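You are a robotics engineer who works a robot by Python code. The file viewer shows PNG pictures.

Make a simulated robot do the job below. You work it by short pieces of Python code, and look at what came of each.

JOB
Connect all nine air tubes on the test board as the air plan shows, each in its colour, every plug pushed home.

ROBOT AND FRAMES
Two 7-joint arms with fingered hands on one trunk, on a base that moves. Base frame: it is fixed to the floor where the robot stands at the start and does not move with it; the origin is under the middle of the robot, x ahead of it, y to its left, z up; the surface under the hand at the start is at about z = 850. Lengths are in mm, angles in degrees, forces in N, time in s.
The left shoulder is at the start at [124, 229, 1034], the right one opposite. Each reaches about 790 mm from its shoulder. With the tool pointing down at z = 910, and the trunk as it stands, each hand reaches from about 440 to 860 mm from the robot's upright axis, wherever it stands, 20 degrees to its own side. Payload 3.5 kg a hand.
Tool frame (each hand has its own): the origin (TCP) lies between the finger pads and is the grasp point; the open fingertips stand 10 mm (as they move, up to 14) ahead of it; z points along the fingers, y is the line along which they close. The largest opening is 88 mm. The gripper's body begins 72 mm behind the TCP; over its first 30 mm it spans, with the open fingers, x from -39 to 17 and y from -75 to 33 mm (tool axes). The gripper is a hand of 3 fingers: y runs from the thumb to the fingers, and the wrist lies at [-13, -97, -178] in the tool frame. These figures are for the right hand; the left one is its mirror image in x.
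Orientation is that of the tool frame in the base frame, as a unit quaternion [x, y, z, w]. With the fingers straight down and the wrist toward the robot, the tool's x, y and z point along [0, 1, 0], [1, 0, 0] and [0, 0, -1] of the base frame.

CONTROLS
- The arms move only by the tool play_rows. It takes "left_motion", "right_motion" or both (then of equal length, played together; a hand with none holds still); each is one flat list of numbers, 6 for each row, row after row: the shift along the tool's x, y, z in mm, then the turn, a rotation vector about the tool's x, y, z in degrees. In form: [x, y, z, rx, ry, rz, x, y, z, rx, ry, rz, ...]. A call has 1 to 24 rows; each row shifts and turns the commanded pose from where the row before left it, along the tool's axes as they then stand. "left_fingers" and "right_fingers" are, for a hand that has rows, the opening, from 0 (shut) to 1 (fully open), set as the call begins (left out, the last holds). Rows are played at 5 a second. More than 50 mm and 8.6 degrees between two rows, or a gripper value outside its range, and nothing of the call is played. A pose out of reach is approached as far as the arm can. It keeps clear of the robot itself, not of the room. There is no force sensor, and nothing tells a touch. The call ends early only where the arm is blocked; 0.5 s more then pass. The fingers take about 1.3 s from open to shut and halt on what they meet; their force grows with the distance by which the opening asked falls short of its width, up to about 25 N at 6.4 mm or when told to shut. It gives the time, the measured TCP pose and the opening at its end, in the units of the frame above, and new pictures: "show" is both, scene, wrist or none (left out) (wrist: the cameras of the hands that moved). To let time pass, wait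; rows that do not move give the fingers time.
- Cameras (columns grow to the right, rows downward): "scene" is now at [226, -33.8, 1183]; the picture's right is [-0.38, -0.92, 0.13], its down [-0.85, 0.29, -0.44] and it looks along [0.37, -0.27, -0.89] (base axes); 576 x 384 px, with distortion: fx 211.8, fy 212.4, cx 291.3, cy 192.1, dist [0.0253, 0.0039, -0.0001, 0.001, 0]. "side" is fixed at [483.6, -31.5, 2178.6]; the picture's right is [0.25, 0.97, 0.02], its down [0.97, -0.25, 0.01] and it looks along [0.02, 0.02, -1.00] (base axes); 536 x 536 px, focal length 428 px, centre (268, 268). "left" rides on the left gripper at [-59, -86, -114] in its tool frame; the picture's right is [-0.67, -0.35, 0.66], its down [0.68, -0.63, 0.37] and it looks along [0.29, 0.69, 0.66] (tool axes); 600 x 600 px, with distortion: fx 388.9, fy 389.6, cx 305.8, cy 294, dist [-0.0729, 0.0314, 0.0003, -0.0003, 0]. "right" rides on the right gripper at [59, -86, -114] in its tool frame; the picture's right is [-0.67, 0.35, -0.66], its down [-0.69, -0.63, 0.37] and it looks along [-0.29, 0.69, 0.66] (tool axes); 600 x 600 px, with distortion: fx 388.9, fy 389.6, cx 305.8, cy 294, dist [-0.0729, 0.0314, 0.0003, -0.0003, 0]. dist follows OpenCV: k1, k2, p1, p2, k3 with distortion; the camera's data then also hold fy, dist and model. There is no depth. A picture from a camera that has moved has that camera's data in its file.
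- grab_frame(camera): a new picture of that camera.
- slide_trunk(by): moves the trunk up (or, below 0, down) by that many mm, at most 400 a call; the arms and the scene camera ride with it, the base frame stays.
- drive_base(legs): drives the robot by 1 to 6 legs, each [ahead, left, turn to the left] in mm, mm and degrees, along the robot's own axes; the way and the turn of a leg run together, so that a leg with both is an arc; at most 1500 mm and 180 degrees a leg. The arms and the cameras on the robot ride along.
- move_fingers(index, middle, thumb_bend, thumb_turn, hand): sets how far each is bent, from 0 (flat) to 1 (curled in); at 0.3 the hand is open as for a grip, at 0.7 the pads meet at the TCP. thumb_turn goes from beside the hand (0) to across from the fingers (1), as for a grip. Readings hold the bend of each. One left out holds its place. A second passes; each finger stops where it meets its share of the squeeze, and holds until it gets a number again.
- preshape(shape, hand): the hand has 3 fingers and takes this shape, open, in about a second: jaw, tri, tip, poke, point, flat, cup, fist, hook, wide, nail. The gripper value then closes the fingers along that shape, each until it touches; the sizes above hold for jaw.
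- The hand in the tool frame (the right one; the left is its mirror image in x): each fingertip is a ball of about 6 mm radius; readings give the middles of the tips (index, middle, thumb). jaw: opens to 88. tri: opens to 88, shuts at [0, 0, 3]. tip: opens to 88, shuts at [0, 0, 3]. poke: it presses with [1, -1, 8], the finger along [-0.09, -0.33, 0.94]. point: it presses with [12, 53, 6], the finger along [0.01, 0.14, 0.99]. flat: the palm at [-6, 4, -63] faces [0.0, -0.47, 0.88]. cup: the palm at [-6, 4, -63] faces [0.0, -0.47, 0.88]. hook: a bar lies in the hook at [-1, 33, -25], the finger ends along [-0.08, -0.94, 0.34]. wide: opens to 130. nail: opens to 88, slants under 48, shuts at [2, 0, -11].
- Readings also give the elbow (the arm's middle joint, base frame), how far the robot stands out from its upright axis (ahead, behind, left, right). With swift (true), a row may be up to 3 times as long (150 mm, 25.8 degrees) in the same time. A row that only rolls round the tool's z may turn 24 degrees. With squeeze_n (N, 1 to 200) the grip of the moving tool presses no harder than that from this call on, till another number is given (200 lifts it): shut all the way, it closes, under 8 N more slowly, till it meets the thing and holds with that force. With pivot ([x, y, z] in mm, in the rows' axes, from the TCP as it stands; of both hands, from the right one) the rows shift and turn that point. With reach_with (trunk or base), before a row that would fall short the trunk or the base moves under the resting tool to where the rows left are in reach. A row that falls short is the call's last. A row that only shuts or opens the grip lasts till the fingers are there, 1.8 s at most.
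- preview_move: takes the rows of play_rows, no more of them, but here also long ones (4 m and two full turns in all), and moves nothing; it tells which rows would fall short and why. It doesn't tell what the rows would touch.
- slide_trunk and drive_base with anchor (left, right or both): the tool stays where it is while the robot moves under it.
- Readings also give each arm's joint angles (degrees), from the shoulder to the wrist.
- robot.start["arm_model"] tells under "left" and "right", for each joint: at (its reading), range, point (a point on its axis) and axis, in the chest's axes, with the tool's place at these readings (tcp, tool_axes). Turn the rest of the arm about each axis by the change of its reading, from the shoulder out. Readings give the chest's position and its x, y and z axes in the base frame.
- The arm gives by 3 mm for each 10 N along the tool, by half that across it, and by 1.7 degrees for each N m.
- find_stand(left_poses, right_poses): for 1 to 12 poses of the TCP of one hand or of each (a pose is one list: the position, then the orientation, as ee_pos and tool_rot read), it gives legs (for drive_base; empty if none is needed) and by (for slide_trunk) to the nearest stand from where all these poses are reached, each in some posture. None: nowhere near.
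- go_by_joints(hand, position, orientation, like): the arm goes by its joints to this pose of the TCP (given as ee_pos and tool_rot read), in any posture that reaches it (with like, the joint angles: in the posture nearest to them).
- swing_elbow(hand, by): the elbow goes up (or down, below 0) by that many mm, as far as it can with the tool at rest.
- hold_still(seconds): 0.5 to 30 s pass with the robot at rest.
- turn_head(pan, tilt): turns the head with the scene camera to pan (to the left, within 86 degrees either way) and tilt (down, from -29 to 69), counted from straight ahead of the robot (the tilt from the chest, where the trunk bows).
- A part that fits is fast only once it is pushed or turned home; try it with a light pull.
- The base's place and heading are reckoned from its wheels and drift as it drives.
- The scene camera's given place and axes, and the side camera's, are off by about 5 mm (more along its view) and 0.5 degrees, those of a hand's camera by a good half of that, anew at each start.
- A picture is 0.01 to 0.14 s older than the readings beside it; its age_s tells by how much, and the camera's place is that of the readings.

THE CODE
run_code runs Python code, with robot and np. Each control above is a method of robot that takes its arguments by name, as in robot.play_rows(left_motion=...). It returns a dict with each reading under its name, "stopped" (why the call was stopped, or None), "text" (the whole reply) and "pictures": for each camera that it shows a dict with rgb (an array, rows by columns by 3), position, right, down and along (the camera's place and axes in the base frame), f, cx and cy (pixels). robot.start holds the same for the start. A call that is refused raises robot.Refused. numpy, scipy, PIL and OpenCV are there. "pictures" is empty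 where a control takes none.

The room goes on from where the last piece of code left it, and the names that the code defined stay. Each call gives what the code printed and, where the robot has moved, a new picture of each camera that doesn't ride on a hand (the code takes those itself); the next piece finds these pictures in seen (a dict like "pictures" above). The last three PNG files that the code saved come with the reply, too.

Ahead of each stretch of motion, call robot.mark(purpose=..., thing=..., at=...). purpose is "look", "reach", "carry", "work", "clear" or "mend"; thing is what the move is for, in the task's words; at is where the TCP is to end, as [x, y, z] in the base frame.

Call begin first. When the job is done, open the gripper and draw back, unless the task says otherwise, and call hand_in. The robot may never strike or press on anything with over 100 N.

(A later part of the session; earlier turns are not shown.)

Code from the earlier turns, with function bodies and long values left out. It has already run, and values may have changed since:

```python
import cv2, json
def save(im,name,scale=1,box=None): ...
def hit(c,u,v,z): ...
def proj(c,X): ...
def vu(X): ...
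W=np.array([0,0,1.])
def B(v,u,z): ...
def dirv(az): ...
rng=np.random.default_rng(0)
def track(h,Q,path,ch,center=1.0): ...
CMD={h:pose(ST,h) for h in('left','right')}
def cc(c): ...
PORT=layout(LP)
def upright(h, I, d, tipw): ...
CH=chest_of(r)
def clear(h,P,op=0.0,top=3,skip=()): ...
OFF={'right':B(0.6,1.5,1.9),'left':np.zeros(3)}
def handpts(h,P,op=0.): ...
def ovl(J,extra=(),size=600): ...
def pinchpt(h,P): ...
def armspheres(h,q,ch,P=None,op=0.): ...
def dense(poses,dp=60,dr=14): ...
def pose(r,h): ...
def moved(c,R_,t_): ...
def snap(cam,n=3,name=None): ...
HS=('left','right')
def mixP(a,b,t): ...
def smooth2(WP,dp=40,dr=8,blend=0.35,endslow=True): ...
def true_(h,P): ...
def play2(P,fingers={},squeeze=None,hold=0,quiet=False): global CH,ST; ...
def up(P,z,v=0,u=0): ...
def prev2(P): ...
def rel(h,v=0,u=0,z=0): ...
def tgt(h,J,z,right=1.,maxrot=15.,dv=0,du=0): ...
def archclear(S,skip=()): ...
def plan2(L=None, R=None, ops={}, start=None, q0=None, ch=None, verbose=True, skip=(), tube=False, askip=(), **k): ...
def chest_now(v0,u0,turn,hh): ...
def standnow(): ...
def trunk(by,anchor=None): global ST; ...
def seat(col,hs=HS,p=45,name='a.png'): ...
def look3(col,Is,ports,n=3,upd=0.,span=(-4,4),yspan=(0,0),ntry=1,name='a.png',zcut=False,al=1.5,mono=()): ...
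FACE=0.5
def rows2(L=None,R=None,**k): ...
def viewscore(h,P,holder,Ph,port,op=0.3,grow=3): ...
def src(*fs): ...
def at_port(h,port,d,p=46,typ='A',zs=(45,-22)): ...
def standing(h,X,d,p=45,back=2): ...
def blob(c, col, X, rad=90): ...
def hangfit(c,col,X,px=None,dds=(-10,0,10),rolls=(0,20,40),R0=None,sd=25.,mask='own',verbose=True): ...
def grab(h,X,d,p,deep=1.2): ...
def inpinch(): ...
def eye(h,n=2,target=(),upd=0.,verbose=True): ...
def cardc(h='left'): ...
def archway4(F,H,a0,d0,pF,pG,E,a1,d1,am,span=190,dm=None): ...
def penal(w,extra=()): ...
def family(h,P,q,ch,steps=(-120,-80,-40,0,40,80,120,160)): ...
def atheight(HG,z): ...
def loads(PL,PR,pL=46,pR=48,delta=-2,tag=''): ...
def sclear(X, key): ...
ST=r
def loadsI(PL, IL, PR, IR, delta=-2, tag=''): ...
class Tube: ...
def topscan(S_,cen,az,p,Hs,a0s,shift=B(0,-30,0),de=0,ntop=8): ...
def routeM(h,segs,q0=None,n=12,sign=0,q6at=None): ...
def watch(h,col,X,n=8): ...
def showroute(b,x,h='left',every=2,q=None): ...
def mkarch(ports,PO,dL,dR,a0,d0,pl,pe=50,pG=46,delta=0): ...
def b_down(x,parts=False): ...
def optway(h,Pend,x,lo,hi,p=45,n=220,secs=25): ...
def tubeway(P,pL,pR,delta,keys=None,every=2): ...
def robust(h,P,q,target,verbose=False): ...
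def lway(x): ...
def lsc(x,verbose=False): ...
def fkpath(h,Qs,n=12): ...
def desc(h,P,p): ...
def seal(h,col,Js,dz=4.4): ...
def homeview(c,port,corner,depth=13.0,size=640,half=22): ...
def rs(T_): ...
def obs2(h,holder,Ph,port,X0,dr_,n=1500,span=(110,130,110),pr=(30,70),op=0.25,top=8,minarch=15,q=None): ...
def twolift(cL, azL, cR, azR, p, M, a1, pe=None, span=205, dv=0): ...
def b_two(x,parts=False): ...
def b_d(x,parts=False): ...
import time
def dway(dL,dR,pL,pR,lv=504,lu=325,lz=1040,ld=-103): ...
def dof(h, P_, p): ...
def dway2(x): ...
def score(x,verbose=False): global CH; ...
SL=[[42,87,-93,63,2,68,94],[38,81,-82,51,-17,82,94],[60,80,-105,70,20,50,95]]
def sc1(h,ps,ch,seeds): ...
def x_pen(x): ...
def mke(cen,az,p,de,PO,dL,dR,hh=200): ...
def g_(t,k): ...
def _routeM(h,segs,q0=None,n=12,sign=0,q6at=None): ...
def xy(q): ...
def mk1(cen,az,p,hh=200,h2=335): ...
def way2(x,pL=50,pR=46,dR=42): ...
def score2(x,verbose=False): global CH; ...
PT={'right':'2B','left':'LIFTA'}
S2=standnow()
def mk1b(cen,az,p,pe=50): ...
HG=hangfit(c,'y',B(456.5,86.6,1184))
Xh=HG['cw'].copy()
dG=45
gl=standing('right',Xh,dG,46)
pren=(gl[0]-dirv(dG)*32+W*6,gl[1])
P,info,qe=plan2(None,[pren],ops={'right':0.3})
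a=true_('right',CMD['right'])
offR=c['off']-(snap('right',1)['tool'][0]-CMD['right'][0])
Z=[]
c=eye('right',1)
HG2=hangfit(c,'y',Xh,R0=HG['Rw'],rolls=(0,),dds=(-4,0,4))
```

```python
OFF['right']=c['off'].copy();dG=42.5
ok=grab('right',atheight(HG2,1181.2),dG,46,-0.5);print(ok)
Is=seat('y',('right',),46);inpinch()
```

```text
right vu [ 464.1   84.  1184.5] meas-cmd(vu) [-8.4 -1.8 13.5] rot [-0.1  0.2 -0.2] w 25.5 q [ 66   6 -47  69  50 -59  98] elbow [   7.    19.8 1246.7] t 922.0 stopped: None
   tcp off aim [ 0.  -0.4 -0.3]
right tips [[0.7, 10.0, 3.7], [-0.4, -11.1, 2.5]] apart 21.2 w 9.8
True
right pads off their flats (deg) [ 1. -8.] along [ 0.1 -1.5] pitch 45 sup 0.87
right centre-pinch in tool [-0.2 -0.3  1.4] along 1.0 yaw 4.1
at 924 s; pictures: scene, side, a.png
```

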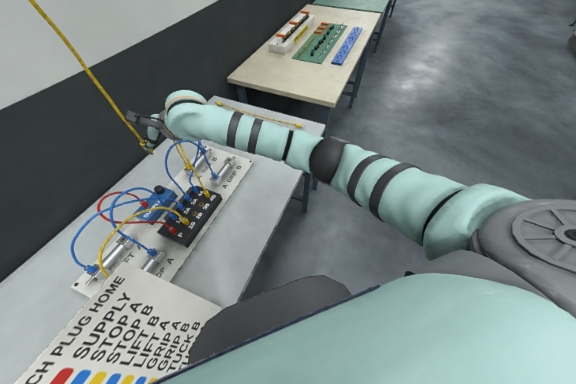

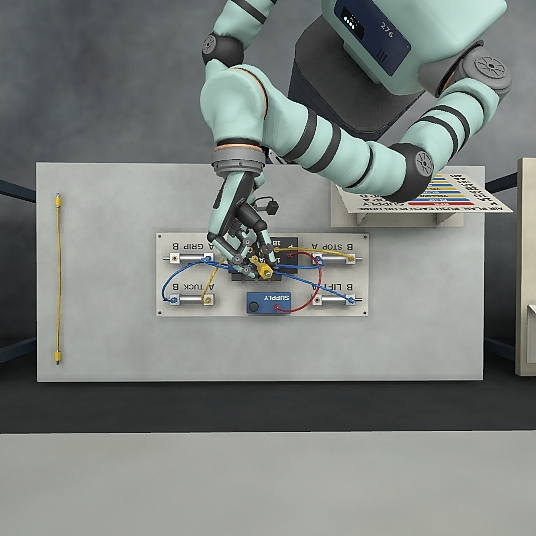

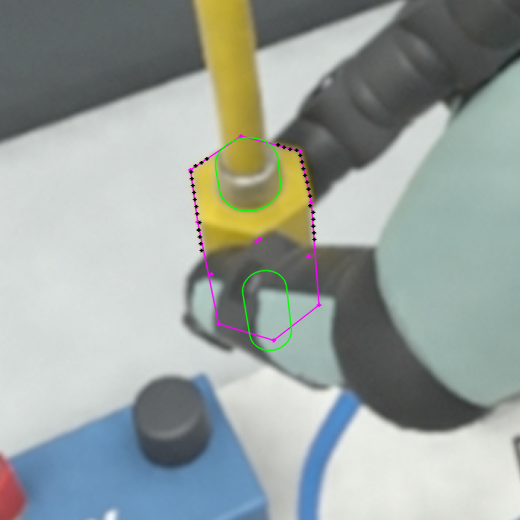

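```python
Pn={h:true_(h,CMD[h]) for h in HS};qn={h:np.array(ST[h+'_joint angles']) for h in HS};Hn=pinchpt('right',Pn['right'])-W*2;DEL=37-dG
REh=PORT['2B']+B(-3,0,30+45+122)
def way3(x,pe=52):
    ev_,eu,ez,a1,dd,am,av,au,az_,ad,ed=x;d1=a1-DEL+dd
    w=archway4('left',Hn,37,dG,(68,pe),46,B(ev_,eu,ez),a1,d1,am,span=200,dm=(dG+d1)/2)
    r0=pinchpt('right',w['right'][-1]);l0=pinchpt('left',w['left'][-1]);le=B(607,240,1135);a=B(av,au,az_);f=np.linalg.norm(a-l0)/(np.linalg.norm(a-l0)+np.linalg.norm(le-a))
    f_={'left':[standing('left',a,ad,pe),standing('left',le,ed,pe)],'right':[standing('right',r0+(REh-r0)*f+W*8,d1+(42-d1)*f,46),standing('right',REh,42,46)]}
    return w,f_
def score3(x,verbose=False):
    w,f_=way3(x);pl=dense([Pn['left']]+w['left'],45,8);p2=dense([w['left'][-1]]+f_['left'],25,5);o=[]
    for cen_ in(0.3,1.,2.5):
        T=track('left',qn['left'],pl,CH,cen_);Q=T['Q'][0]+np.array([[0]*7,[6,0,-8,0,0,0,0],[-6,0,8,0,0,0,0]]);T2=track('left',Q,p2,CH,cen_);st=np.abs(np.diff(T2['hist'][1:],axis=0)).max((0,2))
        s=np.min([T2['mg'],np.full(3,T['mg'][0]),45-0.5*np.abs(T2['Q']-np.array([76,68,-112,54,0,66,115]))[:,4:].max(1),62-st],0);o.append(s)
        if verbose: print(cen_,T['Q'][0].round(),xy(T['Q'][0]),'->',T2['Q'].round().astype(int).tolist(),T2['mg'].round(),st.round())
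    TR_=track('right',qn['right'],dense([Pn['right']]+w['right']+f_['right']),CH);sr=min(TR_['mg'][0],(TR_['hist'][:,0,1].min()+10)*1.6,30-10*TR_['err'][0])
    pen=penal({'left':w['left']+p2[::2],'right':w['right']+f_['right']});ll=np.linalg.norm(w['left'][-1][0]-f_['left'][0][0])+np.linalg.norm(f_['left'][0][0]-f_['left'][1][0])+np.linalg.norm(w['right'][-1][0]-Pn['right'][0])+np.linalg.norm(w['right'][-1][0]-REh)
    if verbose: print('right',round(sr),TR_['Q'].round(),'pen',round(pen),'len',round(ll))
    return min(np.min(o),sr,pen)+0.3*np.mean(o)-0.02*ll-0.1*abs(x[4])
x=np.array([410,20,1185,69,-6,52,560,255,1165,-114,-146.]);best=(score3(x,True),x);t0=time.time();n=0
sg=np.array([18,20,8,4,5,5,18,15,10,4,3.]);lo_=np.array([360,-40,1165,55,-20,35,480,200,1135,-135,-153]);hi_=np.array([480,120,1200,85,20,70,630,330,1200,-95,-138])
while time.time()-t0<48:
    y=np.clip(best[1]+sg*rng.normal(size=len(x))*(rng.random(len(x))<0.4),lo_,hi_);s=score3(y);n+=1
    if s>best[0]: best=(s,y)
x3=best[1];print(n,best[0],x3.round());score3(x3,True)
```

```text
0.3 [ 13.  72. -15. 121.  61. -46. 106.] [-26, -31] -> [[38, 56, -16, 51, 140, -85, 12], [38, 57, -18, 51, 142, -84, 11], [37, 55, -14, 51, 138, -86, 13]] [23. 22. 23.] [18. 20. 16.]
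1.0 [ 35.  90. -49. 122.  40. -29. 132.] [-21, -14] -> [[73, 70, -111, 51, -2, 69, 116], [73, 70, -111, 51, -3, 69, 116], [74, 70, -112, 51, -2, 69, 116]] [22. 22. 22.] [34. 28. 41.]
2.5 [ 40.  92. -56. 122.  36. -28. 137.] [-21, -12] -> [[69, 71, -101, 52, -10, 68, 120], [69, 71, -101, 52, -10, 68, 120], [69, 71, -101, 52, -10, 68, 120]] [22. 22. 22.] [39. 34. 45.]
right 25 [[ 56.   7. -55.  73.  39. -52. 105.]] pen 40 len 374
33 1.2451797949725403 [ 421.    0. 1185.   67.    2.   65.  578.  245. 1157. -114. -147.]
0.3 [ 41.  86. -53. 115.  48. -27. 122.] [-18, -16] -> [[78, 68, -123, 50, 7, 72, 111], [78, 68, -122, 50, 5, 72, 111], [78, 68, -124, 50, 7, 72, 111]] [19. 21. 19.] [25. 20. 31.]
1.0 [ 51.  89. -66. 116.  39. -24. 132.] [-17, -11] -> [[73, 70, -110, 50, -4, 70, 116], [73, 70, -110, 50, -4, 70, 116], [73, 69, -111, 50, -3, 70, 116]] [27. 28. 26.] [17. 14. 20.]
2.5 [ 48.  88. -62. 116.  42. -25. 129.] [-17, -13] -> [[69, 70, -101, 50, -11, 69, 120], [69, 70, -101, 50, -11, 69, 120], [69, 70, -101, 50, -11, 69, 120]] [28. 28. 29.] [25. 22. 30.]
right 25 [[ 56.   7. -54.  73.  39. -53. 104.]] pen 40 len 386
at 924 s; pictures: none, as the robot has not moved
```

```python
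w,f_=way3(x3);P,info,qe=plan2(w['left'],w['right'])
robot.mark(purpose='carry',thing='yellow tube for 2B and LIFT A',at=[float(x) for x in w['left'][-1][0]])
if info['gap'][0]>40 and prev2(P):
    play2(P,fingers={h:0 for h in HS},squeeze=20)
    for h in HS: print(h,ST[h+'_fingertips'])
    Is={**seat('y',('left',),56,'a.png'),**seat('y',('right',),46,'b.png')};inpinch()
```

```text
left {'err': 0.0, 'mg': 9, 'ez': 1375, 'card': 161, 'self': 143, 'clear': ('index/plug1A', 250.6, 20), 'q': [49, 88, -63, 116, 41, -24, 130], 'arch': (68, '1A-STOPA', 20), 'archend': 68}
   right {'err': 0.0, 'mg': 29, 'ez': 1249, 'card': 255, 'self': 137, 'clear': ('index/plug3A', 245.7, 1), 'q': [75, 7, -29, 31, 108, -72, 20], 'arch': (75, '3A-GRIPA', 11), 'archend': 83}
   {'gap': (186, 20), 'rows': 20}
every row is in reach
left vu [ 501.1  185.6 1187. ] meas-cmd(vu) [ 1.9 -0.9 -1.8] rot [-0.2  0.3 -0.3] w 10.8 q [ 37  85 -47 116  51 -30 119] elbow [ 442.7  615.8 1343.5] t 928.9 stopped: None
right vu [ 4.1940e+02 -7.0000e-01  1.1866e+03] meas-cmd(vu) [-9.7 -0.1 11.8] rot [-0.1 -0.2  0.1] w 9.3 q [ 73   9 -33  37 110 -70  23] elbow [  11.2   -3.6 1287.6] t 928.9 stopped: None
left [[-1.6, 12.0, 3.2], [6.7, -1.9, -49.8], [-0.2, -10.2, 2.1]]
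right [[-0.2, 10.2, 3.3], [-7.4, -1.5, -49.1], [-0.4, -11.1, 2.5]]
left pads off their flats (deg) [ 6. -5.] along [-1.5 -2. ] pitch 70 sup 0.90
right pads off their flats (deg) [ 7. -7.] along [-2.1 -1.2] pitch 44 sup 0.79
left centre-pinch in tool [ 1.6  0.4 -0.5] along 1.3 yaw 3.7
right centre-pinch in tool [-0.9 -0.4  2.2] along 2.2 yaw -3.5
at 930 s; pictures: scene, side, a.png, b.png
```

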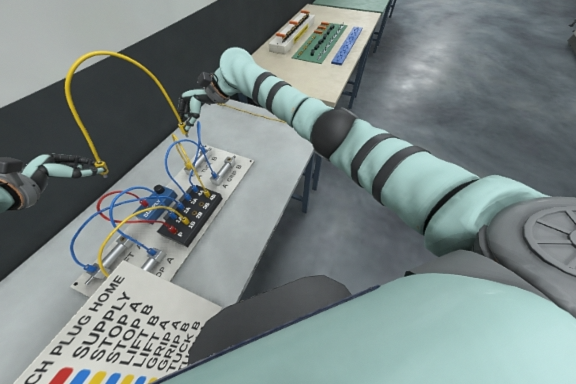

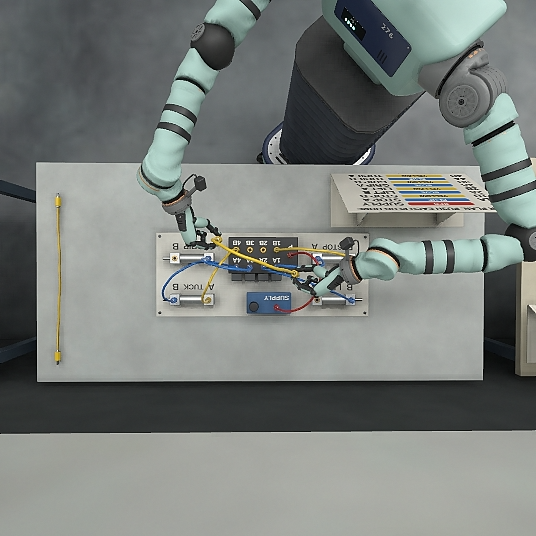

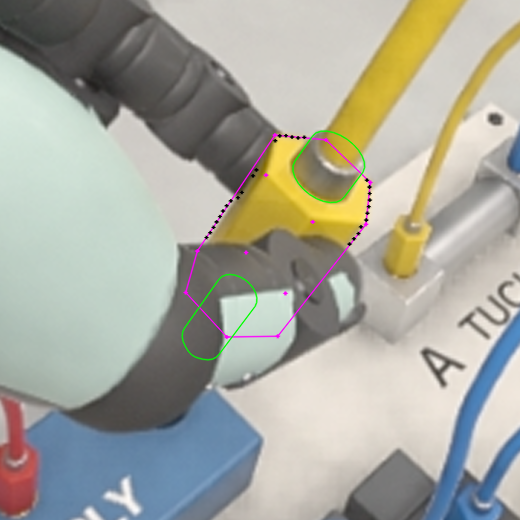

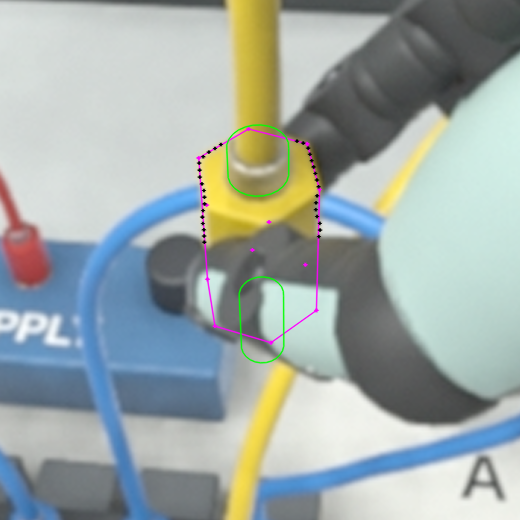

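```python
Pn={h:true_(h,CMD[h]) for h in HS};qn={h:np.array(ST[h+'_joint angles']) for h in HS}
r_=loads(Pn['left'],Pn['right'],70,44,DEL,'now');loads(Pn['left'],Pn['right'],52,44,DEL,'p52');loads(Pn['left'],Pn['right'],40,44,DEL,'p40')
S3=(S2[0],S2[1],S2[2],200)
for st_ in (S3,(-46,370,-55,200),(-46,340,-60,200),(-46,370,-55,150)):
  ch=chest_now(*st_)
  for p in(45,52,60,70):
    o=[]
    for dL in(-150,-157):
        G_=at_port('left','LIFTA',dL,p,zs=(-14,))[0];o.append((sc1('left',at_port('left','LIFTA',dL,p),ch,SL),round(archclear(handpts('left',G_,0.2))[0]),clear('left',G_,0.2,1)[0]))
    print(st_[1:],p,o)
```

```text
now hinge [-19.8 -15.9] side [ 0.5 -1.8] tw -0.5 ok apex [ 454.   78. 1374.] arch 88
p52 hinge [-5.9 -5.6] side [ 0.2 -0.4] tw -0.5 ok apex [ 459.   91. 1370.] arch 88
p40 hinge [3.6 1.9] side [0.1 0.6] tw -0.6 ok apex [ 463.  100. 1366.] arch 87
(np.float64(372.4), np.float64(-47.67685427046079), 200) 45 [((30, [62, 70, -104, 55, -3, 61, 104], 49), 6, ('index/lift', 9.1)), ((25, [62, 65, -104, 45, -11, 74, 100], 38), 9, ('index/lift', 9.1))]
(np.float64(372.4), np.float64(-47.67685427046079), 200) 52 [((21, [59, 65, -103, 46, -3, 73, 102], 32), 12, ('index/lift', 9.2)), ((9, [58, 57, -103, 30, -13, 89, 97], 13), 17, ('index/lift', 9.2))]
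(np.float64(372.4), np.float64(-47.67685427046079), 200) 60 [((3, [55, 57, -102, 30, -5, 89, 101], 5), 19, ('index/lift', 9.2)), ((-78, [52, 53, -79, 20, -33, 100, 101], -10), 27, ('index/lift', 9.2))]
(np.float64(372.4), np.float64(-47.67685427046079), 200) 70 [((-117, [47, 54, -74, 24, -26, 97, 107], -18), 29, ('index/lift', 9.3)), ((-351, [46, 57, -64, 31, -38, 97, 110], -11), 38, ('index/lift', 9.3))]
(370, -55, 200) 45 [((30, [42, 81, -80, 63, -12, 58, 108], 48), 6, ('index/lift', 9.1)), ((30, [56, 77, -103, 55, -4, 70, 96], 53), 9, ('index/lift', 9.1))]
(370, -55, 200) 52 [((30, [53, 77, -102, 55, 4, 71, 97], 48), 12, ('index/lift', 9.2)), ((25, [53, 71, -102, 45, -5, 83, 94], 38), 17, ('index/lift', 9.2))]
(370, -55, 200) 60 [((20, [49, 71, -101, 44, 3, 85, 96], 30), 19, ('index/lift', 9.2)), ((6, [49, 62, -101, 27, -8, 101, 92], 9), 27, ('index/lift', 9.2))]
(370, -55, 200) 70 [((-8, [44, 58, -99, 20, -2, 107, 95], -12), 29, ('index/lift', 9.3)), ((-148, [45, 51, -90, 6, -22, 122, 92], -29), 38, ('index/lift', 9.3))]
(340, -60, 200) 45 [((30, [39, 90, -90, 68, 4, 62, 94], 64), 6, ('index/lift', 9.1)), ((30, [41, 86, -91, 61, -5, 71, 92], 57), 9, ('index/lift', 9.1))]
(340, -60, 200) 52 [((30, [37, 86, -90, 60, 3, 73, 93], 51), 12, ('index/lift', 9.2)), ((30, [45, 81, -102, 51, 0, 85, 87], 47), 17, ('index/lift', 9.2))]
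(340, -60, 200) 60 [((26, [41, 79, -101, 50, 7, 88, 89], 38), 19, ('index/lift', 9.2)), ((17, [41, 74, -100, 38, -3, 100, 86], 25), 27, ('index/lift', 9.2))]
(340, -60, 200) 70 [((7, [36, 70, -98, 33, 3, 106, 89], 10), 29, ('index/lift', 9.3)), ((-29, [35, 57, -80, 6, -29, 127, 85], -22), 38, ('index/lift', 9.3))]
(370, -55, 150) 45 [((22, [65, 93, -104, 76, 1, 57, 103], 33), 6, ('index/lift', 9.1)), ((18, [66, 89, -105, 69, -6, 67, 100], 28), 9, ('index/lift', 9.1))]
(370, -55, 150) 52 [((15, [62, 89, -104, 70, 2, 67, 101], 23), 12, ('index/lift', 9.2)), ((11, [62, 85, -104, 62, -5, 77, 98], 17), 17, ('index/lift', 9.2))]
(370, -55, 150) 60 [((7, [58, 85, -102, 62, 4, 78, 99], 11), 19, ('index/lift', 9.2)), ((1, [58, 80, -102, 53, -5, 89, 96], 2), 27, ('index/lift', 9.2))]
(370, -55, 150) 70 [((-6, [53, 79, -100, 52, 3, 92, 98], -8), 29, ('index/lift', 9.3)), ((-14, [53, 73, -100, 40, -7, 105, 95], -20), 38, ('index/lift', 9.3))]
at 930 s; pictures: none, as the robot has not moved
```

```python
for st_ in (S3,(-46,370,-55,200)):
  ch=chest_now(*st_)
  for p in(48,55,62,70):
    o=[]
    for dL in(-125,-132,-139,-146,-153):
        G_=at_port('left','LIFTA',dL,p,zs=(-14,))[0];s=sc1('left',at_port('left','LIFTA',dL,p),ch,SL);o.append((dL,s[0],s[2],min(round(archclear(handpts('left',at_port('left','LIFTA',dL,p,zs=(z,))[0],0.2))[0]) for z in(-14,10,40,80))))
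    print(np.round(st_[1:]),p,o)
```

```text
[372. -48. 200.] 48 [(-125, 28, 61, -7), (-132, 30, 49, 2), (-139, 30, 55, 7), (-146, 30, 47, 6), (-153, 25, 37, 9)]
[372. -48. 200.] 55 [(-125, 30, 51, -5), (-132, 30, 47, 4), (-139, 27, 41, 10), (-146, 21, 31, 11), (-153, 10, 15, 17)]
[372. -48. 200.] 62 [(-125, 26, 39, -3), (-132, 23, 34, 6), (-139, 17, 25, 13), (-146, 7, 10, 18), (-153, -15, -22, 24)]
[372. -48. 200.] 70 [(-125, 16, 24, -1), (-132, 11, 16, 7), (-139, 2, 3, 14), (-146, -21, -32, 21), (-153, -176, -32, 26)]
[370 -55 200] 48 [(-125, 30, 71, -7), (-132, 30, 69, 2), (-139, 30, 65, 7), (-146, 30, 59, 6), (-153, 30, 46, 9)]
[370 -55 200] 55 [(-125, 30, 63, -5), (-132, 30, 53, 4), (-139, 30, 54, 10), (-146, 30, 47, 11), (-153, 25, 37, 17)]
[370 -55 200] 62 [(-125, 30, 47, -3), (-132, 30, 48, 6), (-139, 28, 42, 13), (-146, 21, 32, 18), (-153, 10, 15, 24)]
[370 -55 200] 70 [(-125, 26, 39, -1), (-132, 22, 33, 7), (-139, 16, 23, 14), (-146, 5, 7, 21), (-153, -19, -28, 26)]
at 930 s; pictures: none, as the robot has not moved
```

```python
rows2([rel('left')],[rel('right')],fingers={h:0 for h in HS},squeeze=13,quiet=True)
rows2([rel('left')]*5,None,fingers={'left':0},squeeze=8,quiet=True)
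for h in HS: print(h,ST[h+'_fingertips'])
Is={**Is,**seat('y',('left',),64,'a.png')};inpinch()
```

```text
left [[-0.1, 11.9, 3.3], [6.9, -2.2, -46.4], [-1.2, -11.7, 2.1]]
right [[1.0, 11.4, 2.9], [-7.4, -1.5, -49.1], [3.0, -10.9, 1.9]]
left pads off their flats (deg) [-3.  1.] along [-1.6 -1.7] pitch 66 sup 0.84
left centre-pinch in tool [1.1 0.1 0.9] along 1.3 yaw -3.3
right centre-pinch in tool [-0.9 -0.4  2.2] along 2.2 yaw -3.5
at 933 s; pictures: scene, side, a.png
```

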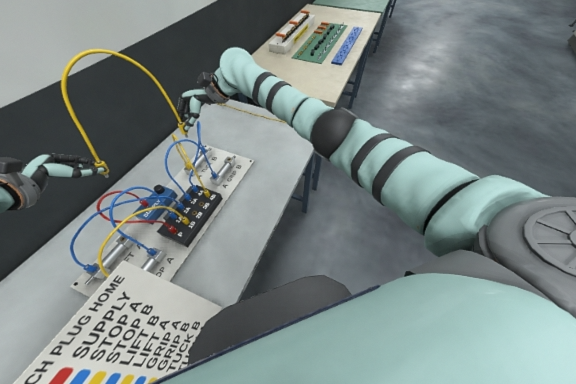

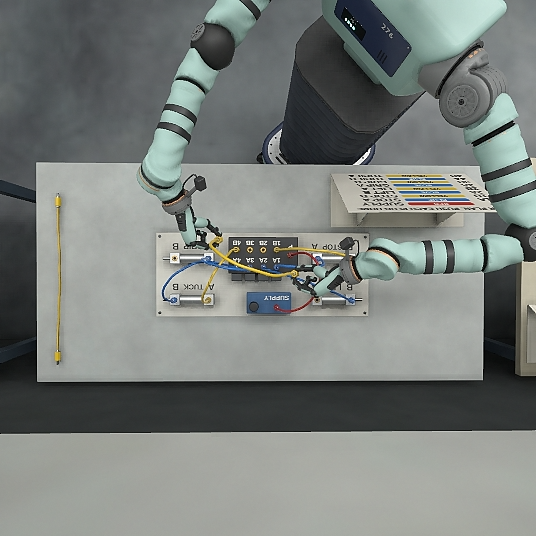

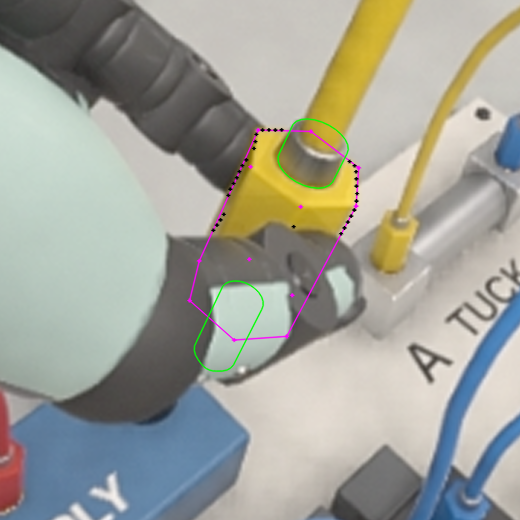

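```python
Pn={h:true_(h,CMD[h]) for h in HS};qn={h:np.array(ST[h+'_joint angles']) for h in HS};family('left',Pn['left'],qn['left'],CH,(0,20,40,60))
def way4(x):
    av,au,az_,ad,ap,ed,ep=x;r0=pinchpt('right',Pn['right']);l0=pinchpt('left',Pn['left']);le=B(610,240,1135);a=B(av,au,az_);f=np.linalg.norm(a-l0)/(np.linalg.norm(a-l0)+np.linalg.norm(le-a))
    return {'left':[standing('left',a,ad,ap),standing('left',le,ed,ep)],'right':[standing('right',r0+(REh-r0)*f+W*8,74+(42-74)*f,45),standing('right',REh,42,45)]}
def score4(x,q,verbose=False):
    f_=way4(x);p2=dense([Pn['left']]+f_['left'],25,5);o=[]
    for cen_ in(0.1,0.5,2.):
        Q=q+np.array([[0]*7,[6,0,-8,0,0,0,0],[-6,0,8,0,0,0,0]]);T2=track('left',Q,p2,CH,cen_);st=np.abs(np.diff(T2['hist'][1:],axis=0)).max((0,2))
        o.append(np.min([T2['mg'],45-0.5*np.abs(T2['Q']-np.array([76,68,-112,54,0,66,115]))[:,4:].max(1),62-st],0))
        if verbose: print(cen_,T2['Q'].round().astype(int).tolist(),T2['mg'].round(),st.round())
    pen=penal({'left':p2[::2]});ll=np.linalg.norm(Pn['left'][0]-f_['left'][0][0])+np.linalg.norm(f_['left'][0][0]-f_['left'][1][0])
    if verbose: print('pen',round(pen),'len',round(ll))
    return min(np.min(o),pen)+0.3*np.mean(o)-0.03*ll
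x=np.array([578,245,1157,-114,50,-145,52.]);best=(score4(x,qn['left'],True),x);t0=time.time();n=0
sg=np.array([18,15,10,4,3,3,2.]);lo_=np.array([500,190,1130,-135,44,-150,48]);hi_=np.array([640,330,1200,-95,58,-135,56])
while time.time()-t0<40:
    y=np.clip(best[1]+sg*rng.normal(size=len(x))*(rng.random(len(x))<0.4),lo_,hi_);s=score4(y,qn['left']);n+=1
    if s>best[0]: best=(s,y)
x4=best[1];print(n,best[0],x4.round());score4(x4,qn['left'],True)
```

```text
0 [ 37  85 -47 116  51 -30 119] elbow z 1345 card 165
    20 [ 45  87 -58 116  45 -26 126] elbow z 1363 card 164
    40 [ 55  89 -70 116  37 -24 135] elbow z 1383 card 164
    60 [ 66  90 -84 116  27 -21 146] elbow z 1403 card 164
0.1 [[41, 63, -35, 52, 154, -76, 5], [83, 66, -134, 52, 16, 72, 108], [41, 63, -34, 52, 153, -76, 5]] [10. 10. 11.] [33. 37. 26.]
0.5 [[39, 60, -25, 52, 146, -80, 9], [39, 60, -25, 52, 146, -79, 9], [39, 59, -24, 52, 145, -80, 9]] [18. 18. 19.] [31. 38. 24.]
2.0 [[36, 51, -5, 51, 130, -90, 17], [36, 51, -5, 51, 131, -90, 17], [36, 51, -4, 51, 130, -90, 17]] [29. 28. 29.] [24. 29. 21.]
pen 40 len 144
112 32.72407229072421 [ 569.  228. 1142. -114.   58. -145.   53.]
0.1 [[76, 69, -117, 51, 3, 70, 114], [74, 69, -114, 51, 1, 70, 116], [76, 69, -118, 51, 4, 70, 114]] [28. 28. 29.] [22. 21. 23.]
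0.5 [[74, 70, -112, 51, 0, 69, 116], [73, 70, -111, 51, -2, 69, 117], [74, 69, -113, 51, 0, 70, 116]] [28. 28. 29.] [21. 22. 25.]
2.0 [[69, 70, -103, 51, -8, 68, 120], [69, 70, -102, 51, -8, 68, 120], [69, 70, -103, 51, -8, 68, 120]] [29. 28. 29.] [25. 20. 31.]
pen 40 len 138
at 933 s; pictures: none, as the robot has not moved
```

```python
f_=way4(x4);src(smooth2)
P,info,qe=plan2(f_['left'],f_['right'],tube=True);print(robust('left',P['left'],qn['left'],np.array([76,68,-112,54,0,66,115]),True))
for a_,b_ in zip(P['left'],P['right']): print(vu(a_[0]).round(),vu(b_[0]).round())
```

```text
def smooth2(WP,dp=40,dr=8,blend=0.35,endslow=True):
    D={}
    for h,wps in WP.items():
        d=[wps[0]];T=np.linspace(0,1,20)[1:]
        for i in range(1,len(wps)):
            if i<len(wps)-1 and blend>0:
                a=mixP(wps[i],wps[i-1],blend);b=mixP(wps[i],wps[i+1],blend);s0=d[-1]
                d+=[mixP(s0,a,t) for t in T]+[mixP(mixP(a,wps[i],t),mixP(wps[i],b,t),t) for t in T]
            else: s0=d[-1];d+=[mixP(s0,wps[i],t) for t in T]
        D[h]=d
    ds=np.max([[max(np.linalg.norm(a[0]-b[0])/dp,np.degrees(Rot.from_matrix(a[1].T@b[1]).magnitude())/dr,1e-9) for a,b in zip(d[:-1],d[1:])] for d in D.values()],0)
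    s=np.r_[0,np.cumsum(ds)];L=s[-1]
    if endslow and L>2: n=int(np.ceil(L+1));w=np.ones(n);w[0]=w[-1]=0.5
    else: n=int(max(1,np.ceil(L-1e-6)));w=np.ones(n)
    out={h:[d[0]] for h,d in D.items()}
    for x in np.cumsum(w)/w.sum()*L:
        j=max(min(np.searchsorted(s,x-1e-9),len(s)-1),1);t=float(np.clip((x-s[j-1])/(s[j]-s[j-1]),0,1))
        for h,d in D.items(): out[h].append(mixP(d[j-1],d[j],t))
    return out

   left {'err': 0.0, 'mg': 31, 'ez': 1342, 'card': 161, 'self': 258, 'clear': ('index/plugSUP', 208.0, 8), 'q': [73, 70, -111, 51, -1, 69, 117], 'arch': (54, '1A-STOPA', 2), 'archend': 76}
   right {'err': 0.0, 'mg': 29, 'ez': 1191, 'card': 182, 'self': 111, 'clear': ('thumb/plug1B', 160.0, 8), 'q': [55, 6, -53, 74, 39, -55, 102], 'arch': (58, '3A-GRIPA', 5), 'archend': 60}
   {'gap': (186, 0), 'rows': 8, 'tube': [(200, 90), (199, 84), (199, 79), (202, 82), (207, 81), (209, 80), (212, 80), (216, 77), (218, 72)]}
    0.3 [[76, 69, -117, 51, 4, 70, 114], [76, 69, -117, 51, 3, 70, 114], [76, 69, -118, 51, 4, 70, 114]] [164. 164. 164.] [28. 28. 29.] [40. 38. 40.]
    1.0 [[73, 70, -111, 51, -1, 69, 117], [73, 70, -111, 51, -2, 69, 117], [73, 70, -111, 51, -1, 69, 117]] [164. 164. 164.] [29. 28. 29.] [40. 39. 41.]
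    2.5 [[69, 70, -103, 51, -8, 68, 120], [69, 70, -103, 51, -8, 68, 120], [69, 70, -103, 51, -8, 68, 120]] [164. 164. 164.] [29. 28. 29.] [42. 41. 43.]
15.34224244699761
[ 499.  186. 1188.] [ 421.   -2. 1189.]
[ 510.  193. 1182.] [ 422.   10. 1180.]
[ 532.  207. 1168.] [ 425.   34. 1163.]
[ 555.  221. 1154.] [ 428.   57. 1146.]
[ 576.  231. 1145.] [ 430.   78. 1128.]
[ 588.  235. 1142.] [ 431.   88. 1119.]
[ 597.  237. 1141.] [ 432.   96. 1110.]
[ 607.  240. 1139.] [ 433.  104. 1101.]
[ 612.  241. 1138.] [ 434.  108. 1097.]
at 933 s; pictures: none, as the robot has not moved
```

```python
P,info,qe=plan2(f_['left'],f_['right'],verbose=False,dp=30,dr=5.5)
robot.mark(purpose='carry',thing='yellow tube for 2B and LIFT A',at=[float(x) for x in PORT['2B']+W*75])
if prev2(P):
    play2(P)
    for h in HS: print(h,ST[h+'_fingertips'])
    Is={**seat('y',('left',),62,'a.png'),**seat('y',('right',),45,'b.png')};inpinch()
```

```text
every row is in reach
left vu [ 614.4  239.4 1136. ] meas-cmd(vu) [ 2.5 -1.5 -2.8] rot [-0.2  0.2 -0.5] w 9.6 q [  77   69 -119   52    5   69  114] elbow [ 464.7  491.8 1374.1] t 935.8 stopped: None
right vu [ 434.6  108.  1094.5] meas-cmd(vu) [-7.6 -1.4 11.2] rot [-0.4  0.2 -0. ] w 11.8 q [ 53   5 -50  75  37 -56 101] elbow [ -23.2   36.2 1185.2] t 935.8 stopped: None
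left [[0.6, 12.1, 4.8], [8.1, -2.5, -46.8], [-1.2, -11.7, 2.1]]
right [[0.1, 11.7, 2.9], [-7.4, -1.5, -49.1], [0.5, -11.4, 1.6]]
left pads off their flats (deg) [-2. -2.] along [ 0.4 -2.7] pitch 64 sup 0.82
right pads off their flats (deg) [  3. -10.] along [-2.6 -3. ] pitch 40 sup 0.84
left centre-pinch in tool [1.2 0.1 1.1] along 1.5 yaw 0.5
right centre-pinch in tool [-1.  -0.1  2.4] along 2.5 yaw -2.1
at 936 s; pictures: scene, side, a.png, b.png
```

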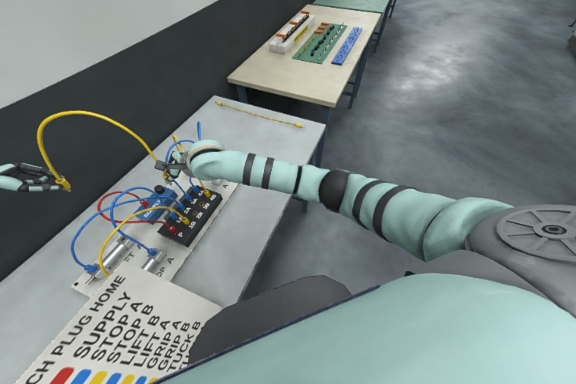

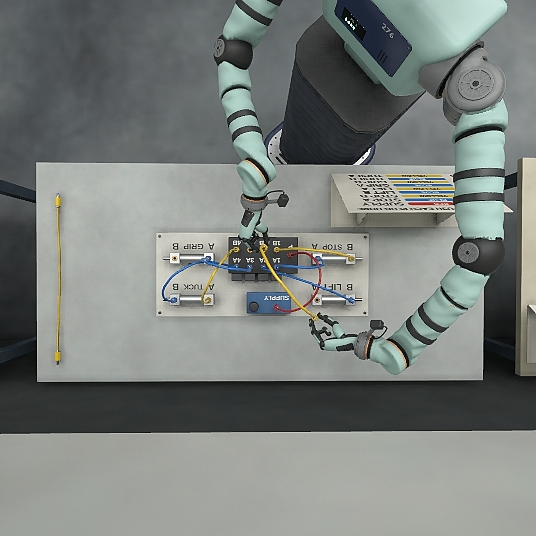

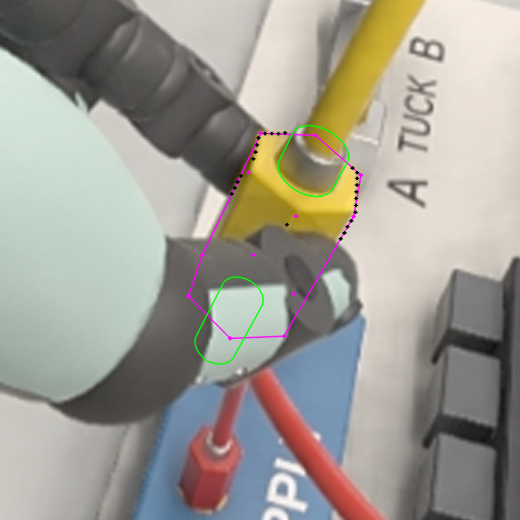

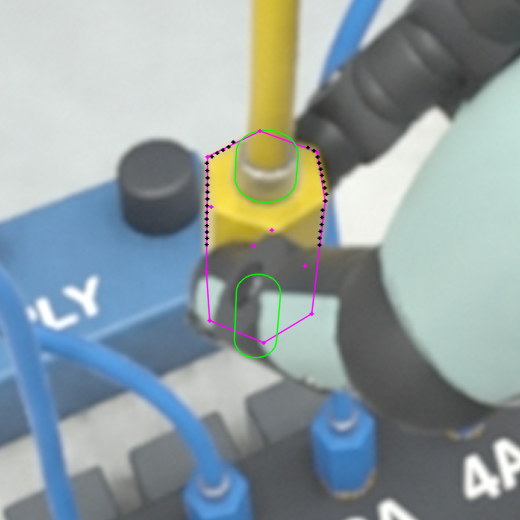

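```python
Pn={h:true_(h,CMD[h]) for h in HS};qn={h:np.array(ST[h+'_joint angles']) for h in HS}
Pd={h:[up(Pn[h],-z) for z in(0,30,60,90,122)] for h in HS}
for h in HS: print(h,[(round(a[0]),a[1]) for a in [archclear(handpts(h,p_,0.12)) for p_ in Pd[h]]],[round(archclear((np.array([p_[0]+p_[1]@Is[h]['tip'],p_[0]+p_[1]@Is[h]['c']]),np.array([4.,9.])))[0]) for p_ in Pd[h]],clear(h,Pd[h][-1],0.12,1))
tubeway(Pd,64,41,DEL,every=1)
ch3=chest_now(S2[0],S2[1],S2[2],201)
for h in HS: T=track(h,qn[h],[Pd[h][-1]],ch3);print(h,T['Q'].round(),T['card'].round(),T['err'].round(1),archclear(armspheres(h,T['Q'][0],ch3,Pd[h][-1],0.12)))
PRh=upright('right',Is['right'],42,PORT['2B']+W*2)
print(viewscore('left',Pd['left'][-1],'right',PRh,'2B',0.12))
```

```text
left [(76, 'P-SUP'), (50, 'P-SUP'), (29, 'P-SUP'), (19, 'P-SUP'), (33, 'P-SUP')] [57, 35, 24, 18, 35] [('index/plugSUP', 101.7)]
right [(60, '3A-GRIPA'), (53, '3A-GRIPA'), (42, '1B-STOPB'), (32, '1B-STOPB'), (27, '1B-STOPB')] [55, 47, 38, 32, 29] [('thumb/plug1B', 43.0)]
  R [ 434.  108. 1097.] L [ 612.  241. 1138.] hinge [-1. -9.] side [-0. -1.] tw 1 95 1A-STOPA 
  R [ 434.  108. 1067.] L [ 612.  241. 1108.] hinge [-1. -9.] side [-0. -1.] tw 1 79 1A-STOPA 
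  R [ 434.  108. 1037.] L [ 612.  241. 1078.] hinge [-1. -9.] side [-0. -1.] tw 1 68 1A-STOPA 
  R [ 434.  108. 1007.] L [ 612.  241. 1048.] hinge [-1. -9.] side [-0. -1.] tw 1 44 P-SUP 
  R [434. 108. 975.] L [ 612.  241. 1016.] hinge [-1. -9.] side [-0. -1.] tw 1 18 P-SUP 
left [[  78.   74. -115.   58.    3.   66.  115.]] [88.] [0.] (32.96180700349215, 'P-SUP')
right [[ 54.   6. -49.  79.  37. -59. 102.]] [192.] [0.] (26.845889545746516, '1B-STOPB')
(0.9629629629629629, np.float64(376.87789297297303), np.float64(-126.48170447303826), np.float64(39.101808087661574))
at 936 s; pictures: none, as the robot has not moved
```

```python
trunk(-122);print(standnow(),cardc())
for h in HS: print(h,vu(pose(ST,h)[0]),np.round(ST[h+'_joint angles']),ST[h+'_fingertips'])
Js=look3('y',Is,PT,3,mono=('left',))
```

```text
[-306.0, 149.0] [55.1, 379.0, 1231.7] None | time_s: 938.1
(np.float64(-45.3), np.float64(372.4), np.float64(-47.67685427046079), 201.0) 75.44961363773263
left [ 611.6  240.  1017.3] [ 68.  77. -93.  60. -13.  64. 124.] [[0.6, 12.1, 4.8], [8.2, -2.8, -45.9], [-1.2, -11.7, 2.1]]
right [433.3 108.8 974.2] [ 41. -11. -27.  79.  28. -68.  79.] [[0.1, 11.7, 2.9], [-7.4, -1.5, -49.1], [0.5, -11.4, 1.6]]
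left tip-LIFTA [ 26.9 -30.7  92.4] (coarse [ 26.8 -31.1  93. ] ) lean [10.3 11.6] p 68.5 yaw -3.7 along 2.5 sup [0.83] med 0.17 true-cmd [ 1.2 -0.2 -1.1] nfix 3 1
right tip-2B [-0.4  2.8 46.7] (coarse [-0.2  2.9 46.8] ) lean [2.  5.2] p 40.1 yaw -2.7 along 3.4 sup [0.9 0.8] med 0.13 true-cmd [-8.  -2.3 14.3] nfix 1 3
at 938 s; pictures: scene, side, a.png
```

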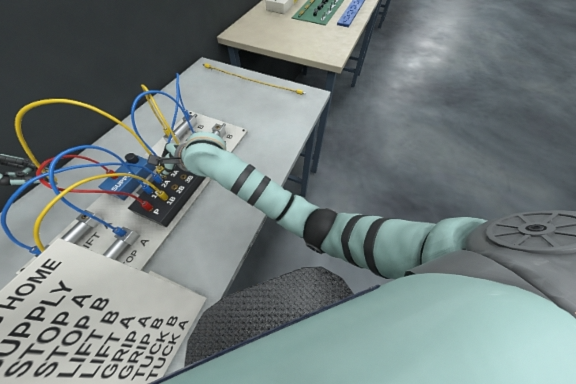

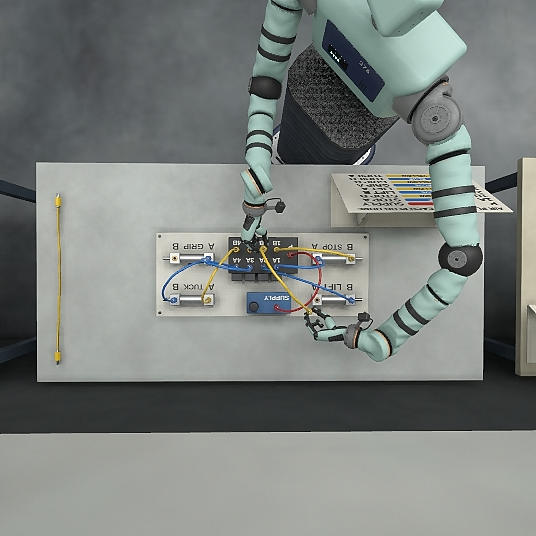

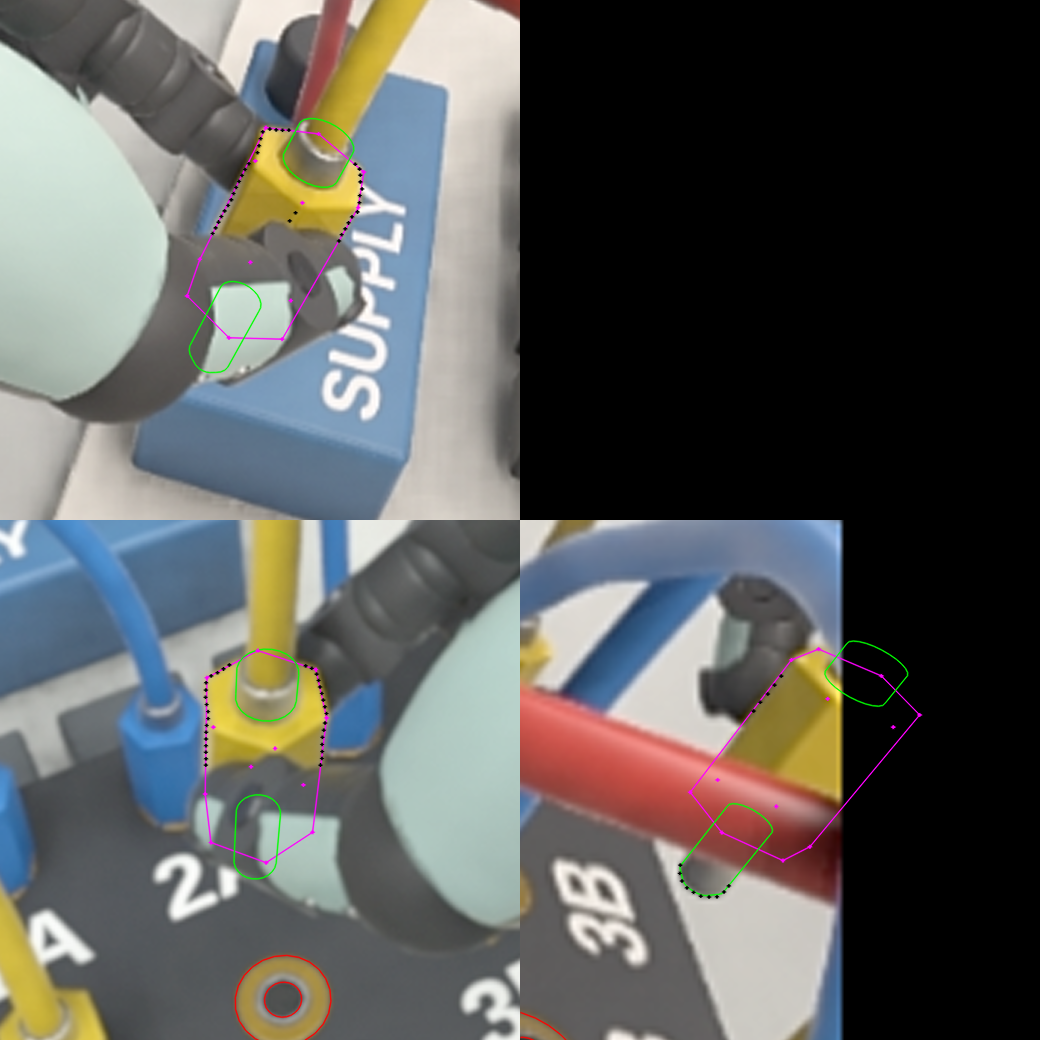

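```python
Pn={h:true_(h,CMD[h]) for h in HS};qn={h:np.array(ST[h+'_joint angles']) for h in HS}
family('right',Pn['right'],qn['right'],CH,(0,30,60,90));family('left',Pn['left'],qn['left'],CH,(0,20,40))
TR=tgt('right',Js['right'],FACE+3,1.);print(track('right',qn['right'],dense([Pn['right'],TR,up(TR,-24)]),CH)['Q'].round());print(prev2({'right':[Pn['right'],mixP(Pn['right'],TR,0.5),TR,up(TR,-24)]}))
c=eye('left',2);im=np.array(c['rgb']).copy()
for z in(0,15,40): q=proj(cc(c),PORT['2B']+W*z);cv2.circle(im,tuple(int(x) for x in q),3,(255,0,255),-1);print(q)
save(cv2.resize(im,None,fx=1.5,fy=1.5),'a.png')
```

```text
0 [ 41 -11 -27  79  28 -68  79] elbow z 1006 card 189
    30 [ 51   3 -44  79  35 -62  97] elbow z 1036 card 191
    60 [ 58   9 -55  79  37 -57 108] elbow z 1066 card 191
    90 [ 64  13 -64  79  39 -53 117] elbow z 1096 card 191
    0 [ 68  77 -93  60 -13  64 124] elbow z 1238 card 75
    20 [  78   75 -113   59    1   66  115] elbow z 1256 card 87
    40 [  88   70 -136   58   18   70  105] elbow z 1276 card 100
[[ 43.  -5. -39.  69.  23. -55.  84.]]
every row is in reach
True
left fix by 2B 3B LIFTA true-cmd [ 1.1 -0.2 -1.2]
[536.82660547 406.0492793 ]
[546.37795449 394.91115775]
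[563.56250328 374.76190321]
at 938 s; pictures: scene, side, a.png
```

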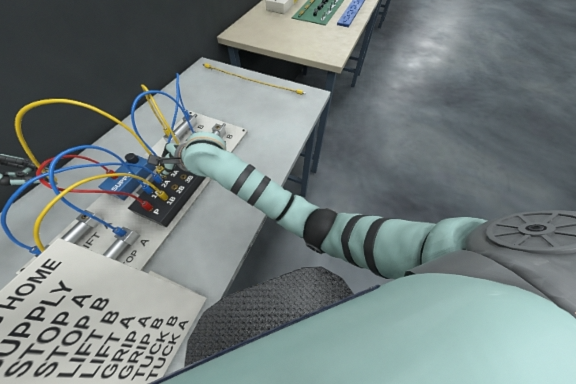

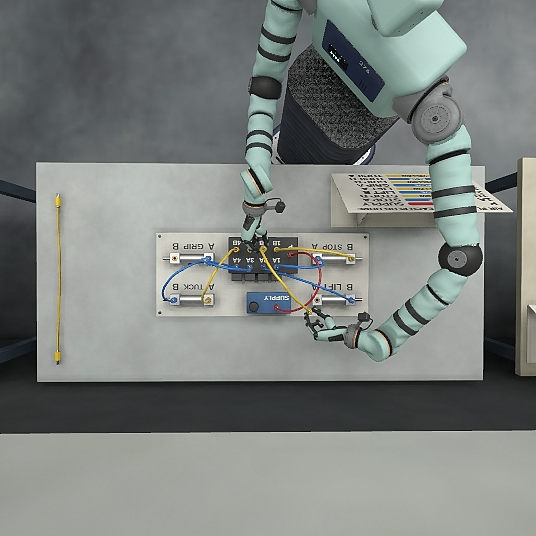

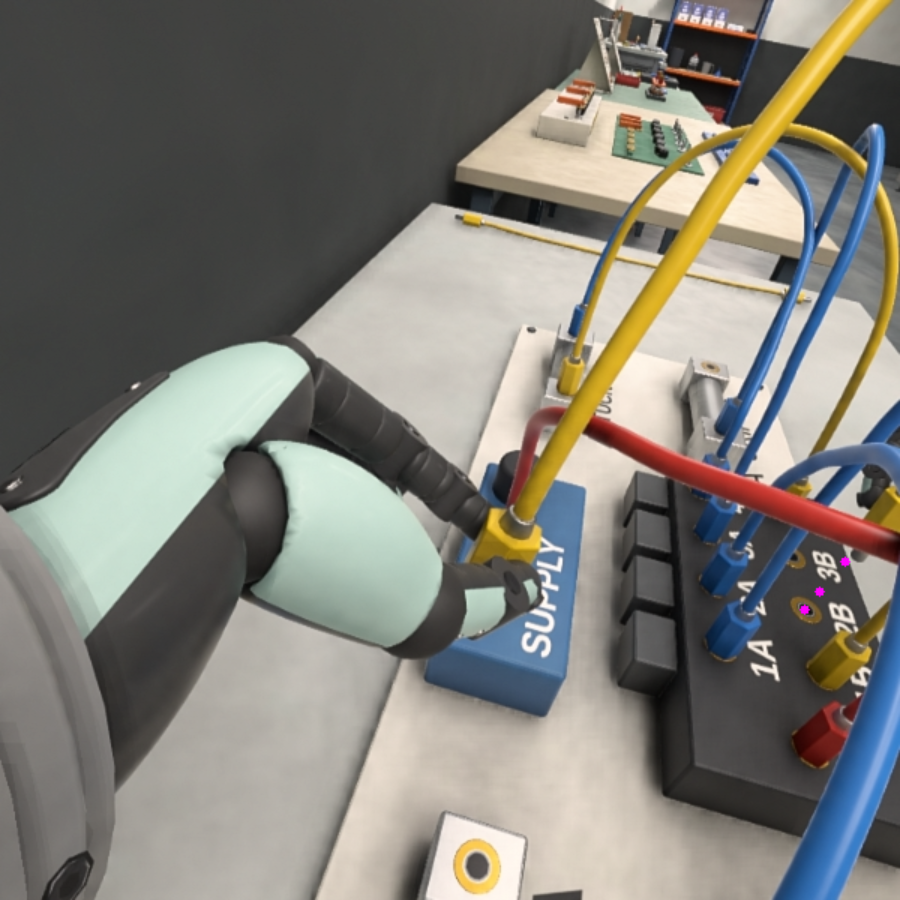

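```python
for dz in(0,15,-15):
    PL=up(Pn['left'],dz);r_=loadsI(PL,Is['left'],TR,Js['right'],DEL,'dz %d'%dz);print('     ',[(round(sclear(r_['X'][2:-2],k_)),k_) for k_ in('P-SUP','1A-STOPA','2A-LIFTB','1B-STOPB')])
    r_=loadsI(PL,Is['left'],up(TR,-16),Js['right'],DEL,'   home');print('     ',[(round(sclear(r_['X'][2:-2],k_)),k_) for k_ in('P-SUP','1A-STOPA','2A-LIFTB','1B-STOPB')])
print(clear('right',up(TR,-18),0.12,3),archclear(handpts('right',up(TR,-18),0.12)))
```

```text
dz 0 hinge [  5.2 -15.1] side [-0.1 -2.4] tw 0.5 ok apex [ 514.  171. 1152.] arch 14
      [(16, 'P-SUP'), (46, '1A-STOPA'), (54, '2A-LIFTB'), (37, '1B-STOPB')]
   home hinge [  9.3 -14.8] side [-0.1 -2.4] tw 0.4 ok apex [ 525.  179. 1142.] arch 14
      [(15, 'P-SUP'), (38, '1A-STOPA'), (51, '2A-LIFTB'), (35, '1B-STOPB')]
dz 15 hinge [  9.1 -14.8] side [-0.1 -2.4] tw 0.4 ok apex [ 525.  179. 1158.] arch 18
      [(28, 'P-SUP'), (51, '1A-STOPA'), (54, '2A-LIFTB'), (37, '1B-STOPB')]
   home hinge [ 13.5 -14.2] side [-0.2 -2.3] tw 0.4 ok apex [ 520.  176. 1150.] arch 17
      [(27, 'P-SUP'), (43, '1A-STOPA'), (51, '2A-LIFTB'), (35, '1B-STOPB')]
dz -15 hinge [  1.6 -15. ] side [-0.1 -2.4] tw 0.5 ok apex [ 519.  175. 1145.] arch 9
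      [(9, 'P-SUP'), (41, '1A-STOPA'), (53, '2A-LIFTB'), (37, '1B-STOPB')]
   home hinge [  5.4 -15.1] side [-0.1 -2.4] tw 0.5 ok apex [ 513.  171. 1136.] arch 8
      [(8, 'P-SUP'), (34, '1A-STOPA'), (51, '2A-LIFTB'), (35, '1B-STOPB')]
[('thumb/manifold', 8.8), ('index/manifold', 9.4), ('thumb/plug1B', 18.1)] (27.36846128031972, '1B-STOPB')
at 938 s; pictures: none, as the robot has not moved
```

```python
robot.mark(purpose='work',thing='yellow plug into port 2B',at=[float(x) for x in TR[0]])
rows2([rel('left')]*3,[mixP(Pn['right'],TR,t) for t in(0.45,0.85,1)],fingers={h:0 for h in HS},squeeze=13,quiet=True)
for h in HS: print(h,ST[h+'_fingertips'],np.round(ST[h+'_joint angles']))
JL=Js['left'];Js=look3('y',{'right':Js['right']},PT,3)
```

```text
left [[0.0, 11.4, 2.9], [7.8, -1.8, -47.9], [0.0, -10.9, 2.3]] [ 68.  77. -93.  60. -13.  64. 124.]
right [[0.1, 11.7, 2.9], [-7.4, -1.5, -49.1], [0.5, -11.4, 1.6]] [ 44.  -5. -38.  74.  25. -61.  86.]
right tip-2B [1.2 0.4 3.4] (coarse [1.3 0.5 3.4] ) lean [1.5 1.6] p 37.9 yaw -2.6 along 3.2 sup [0.9  0.91] med 0.13 true-cmd [-7.5 -2.9 14. ] nfix 2 3
at 940 s; pictures: scene, side, a.png
```

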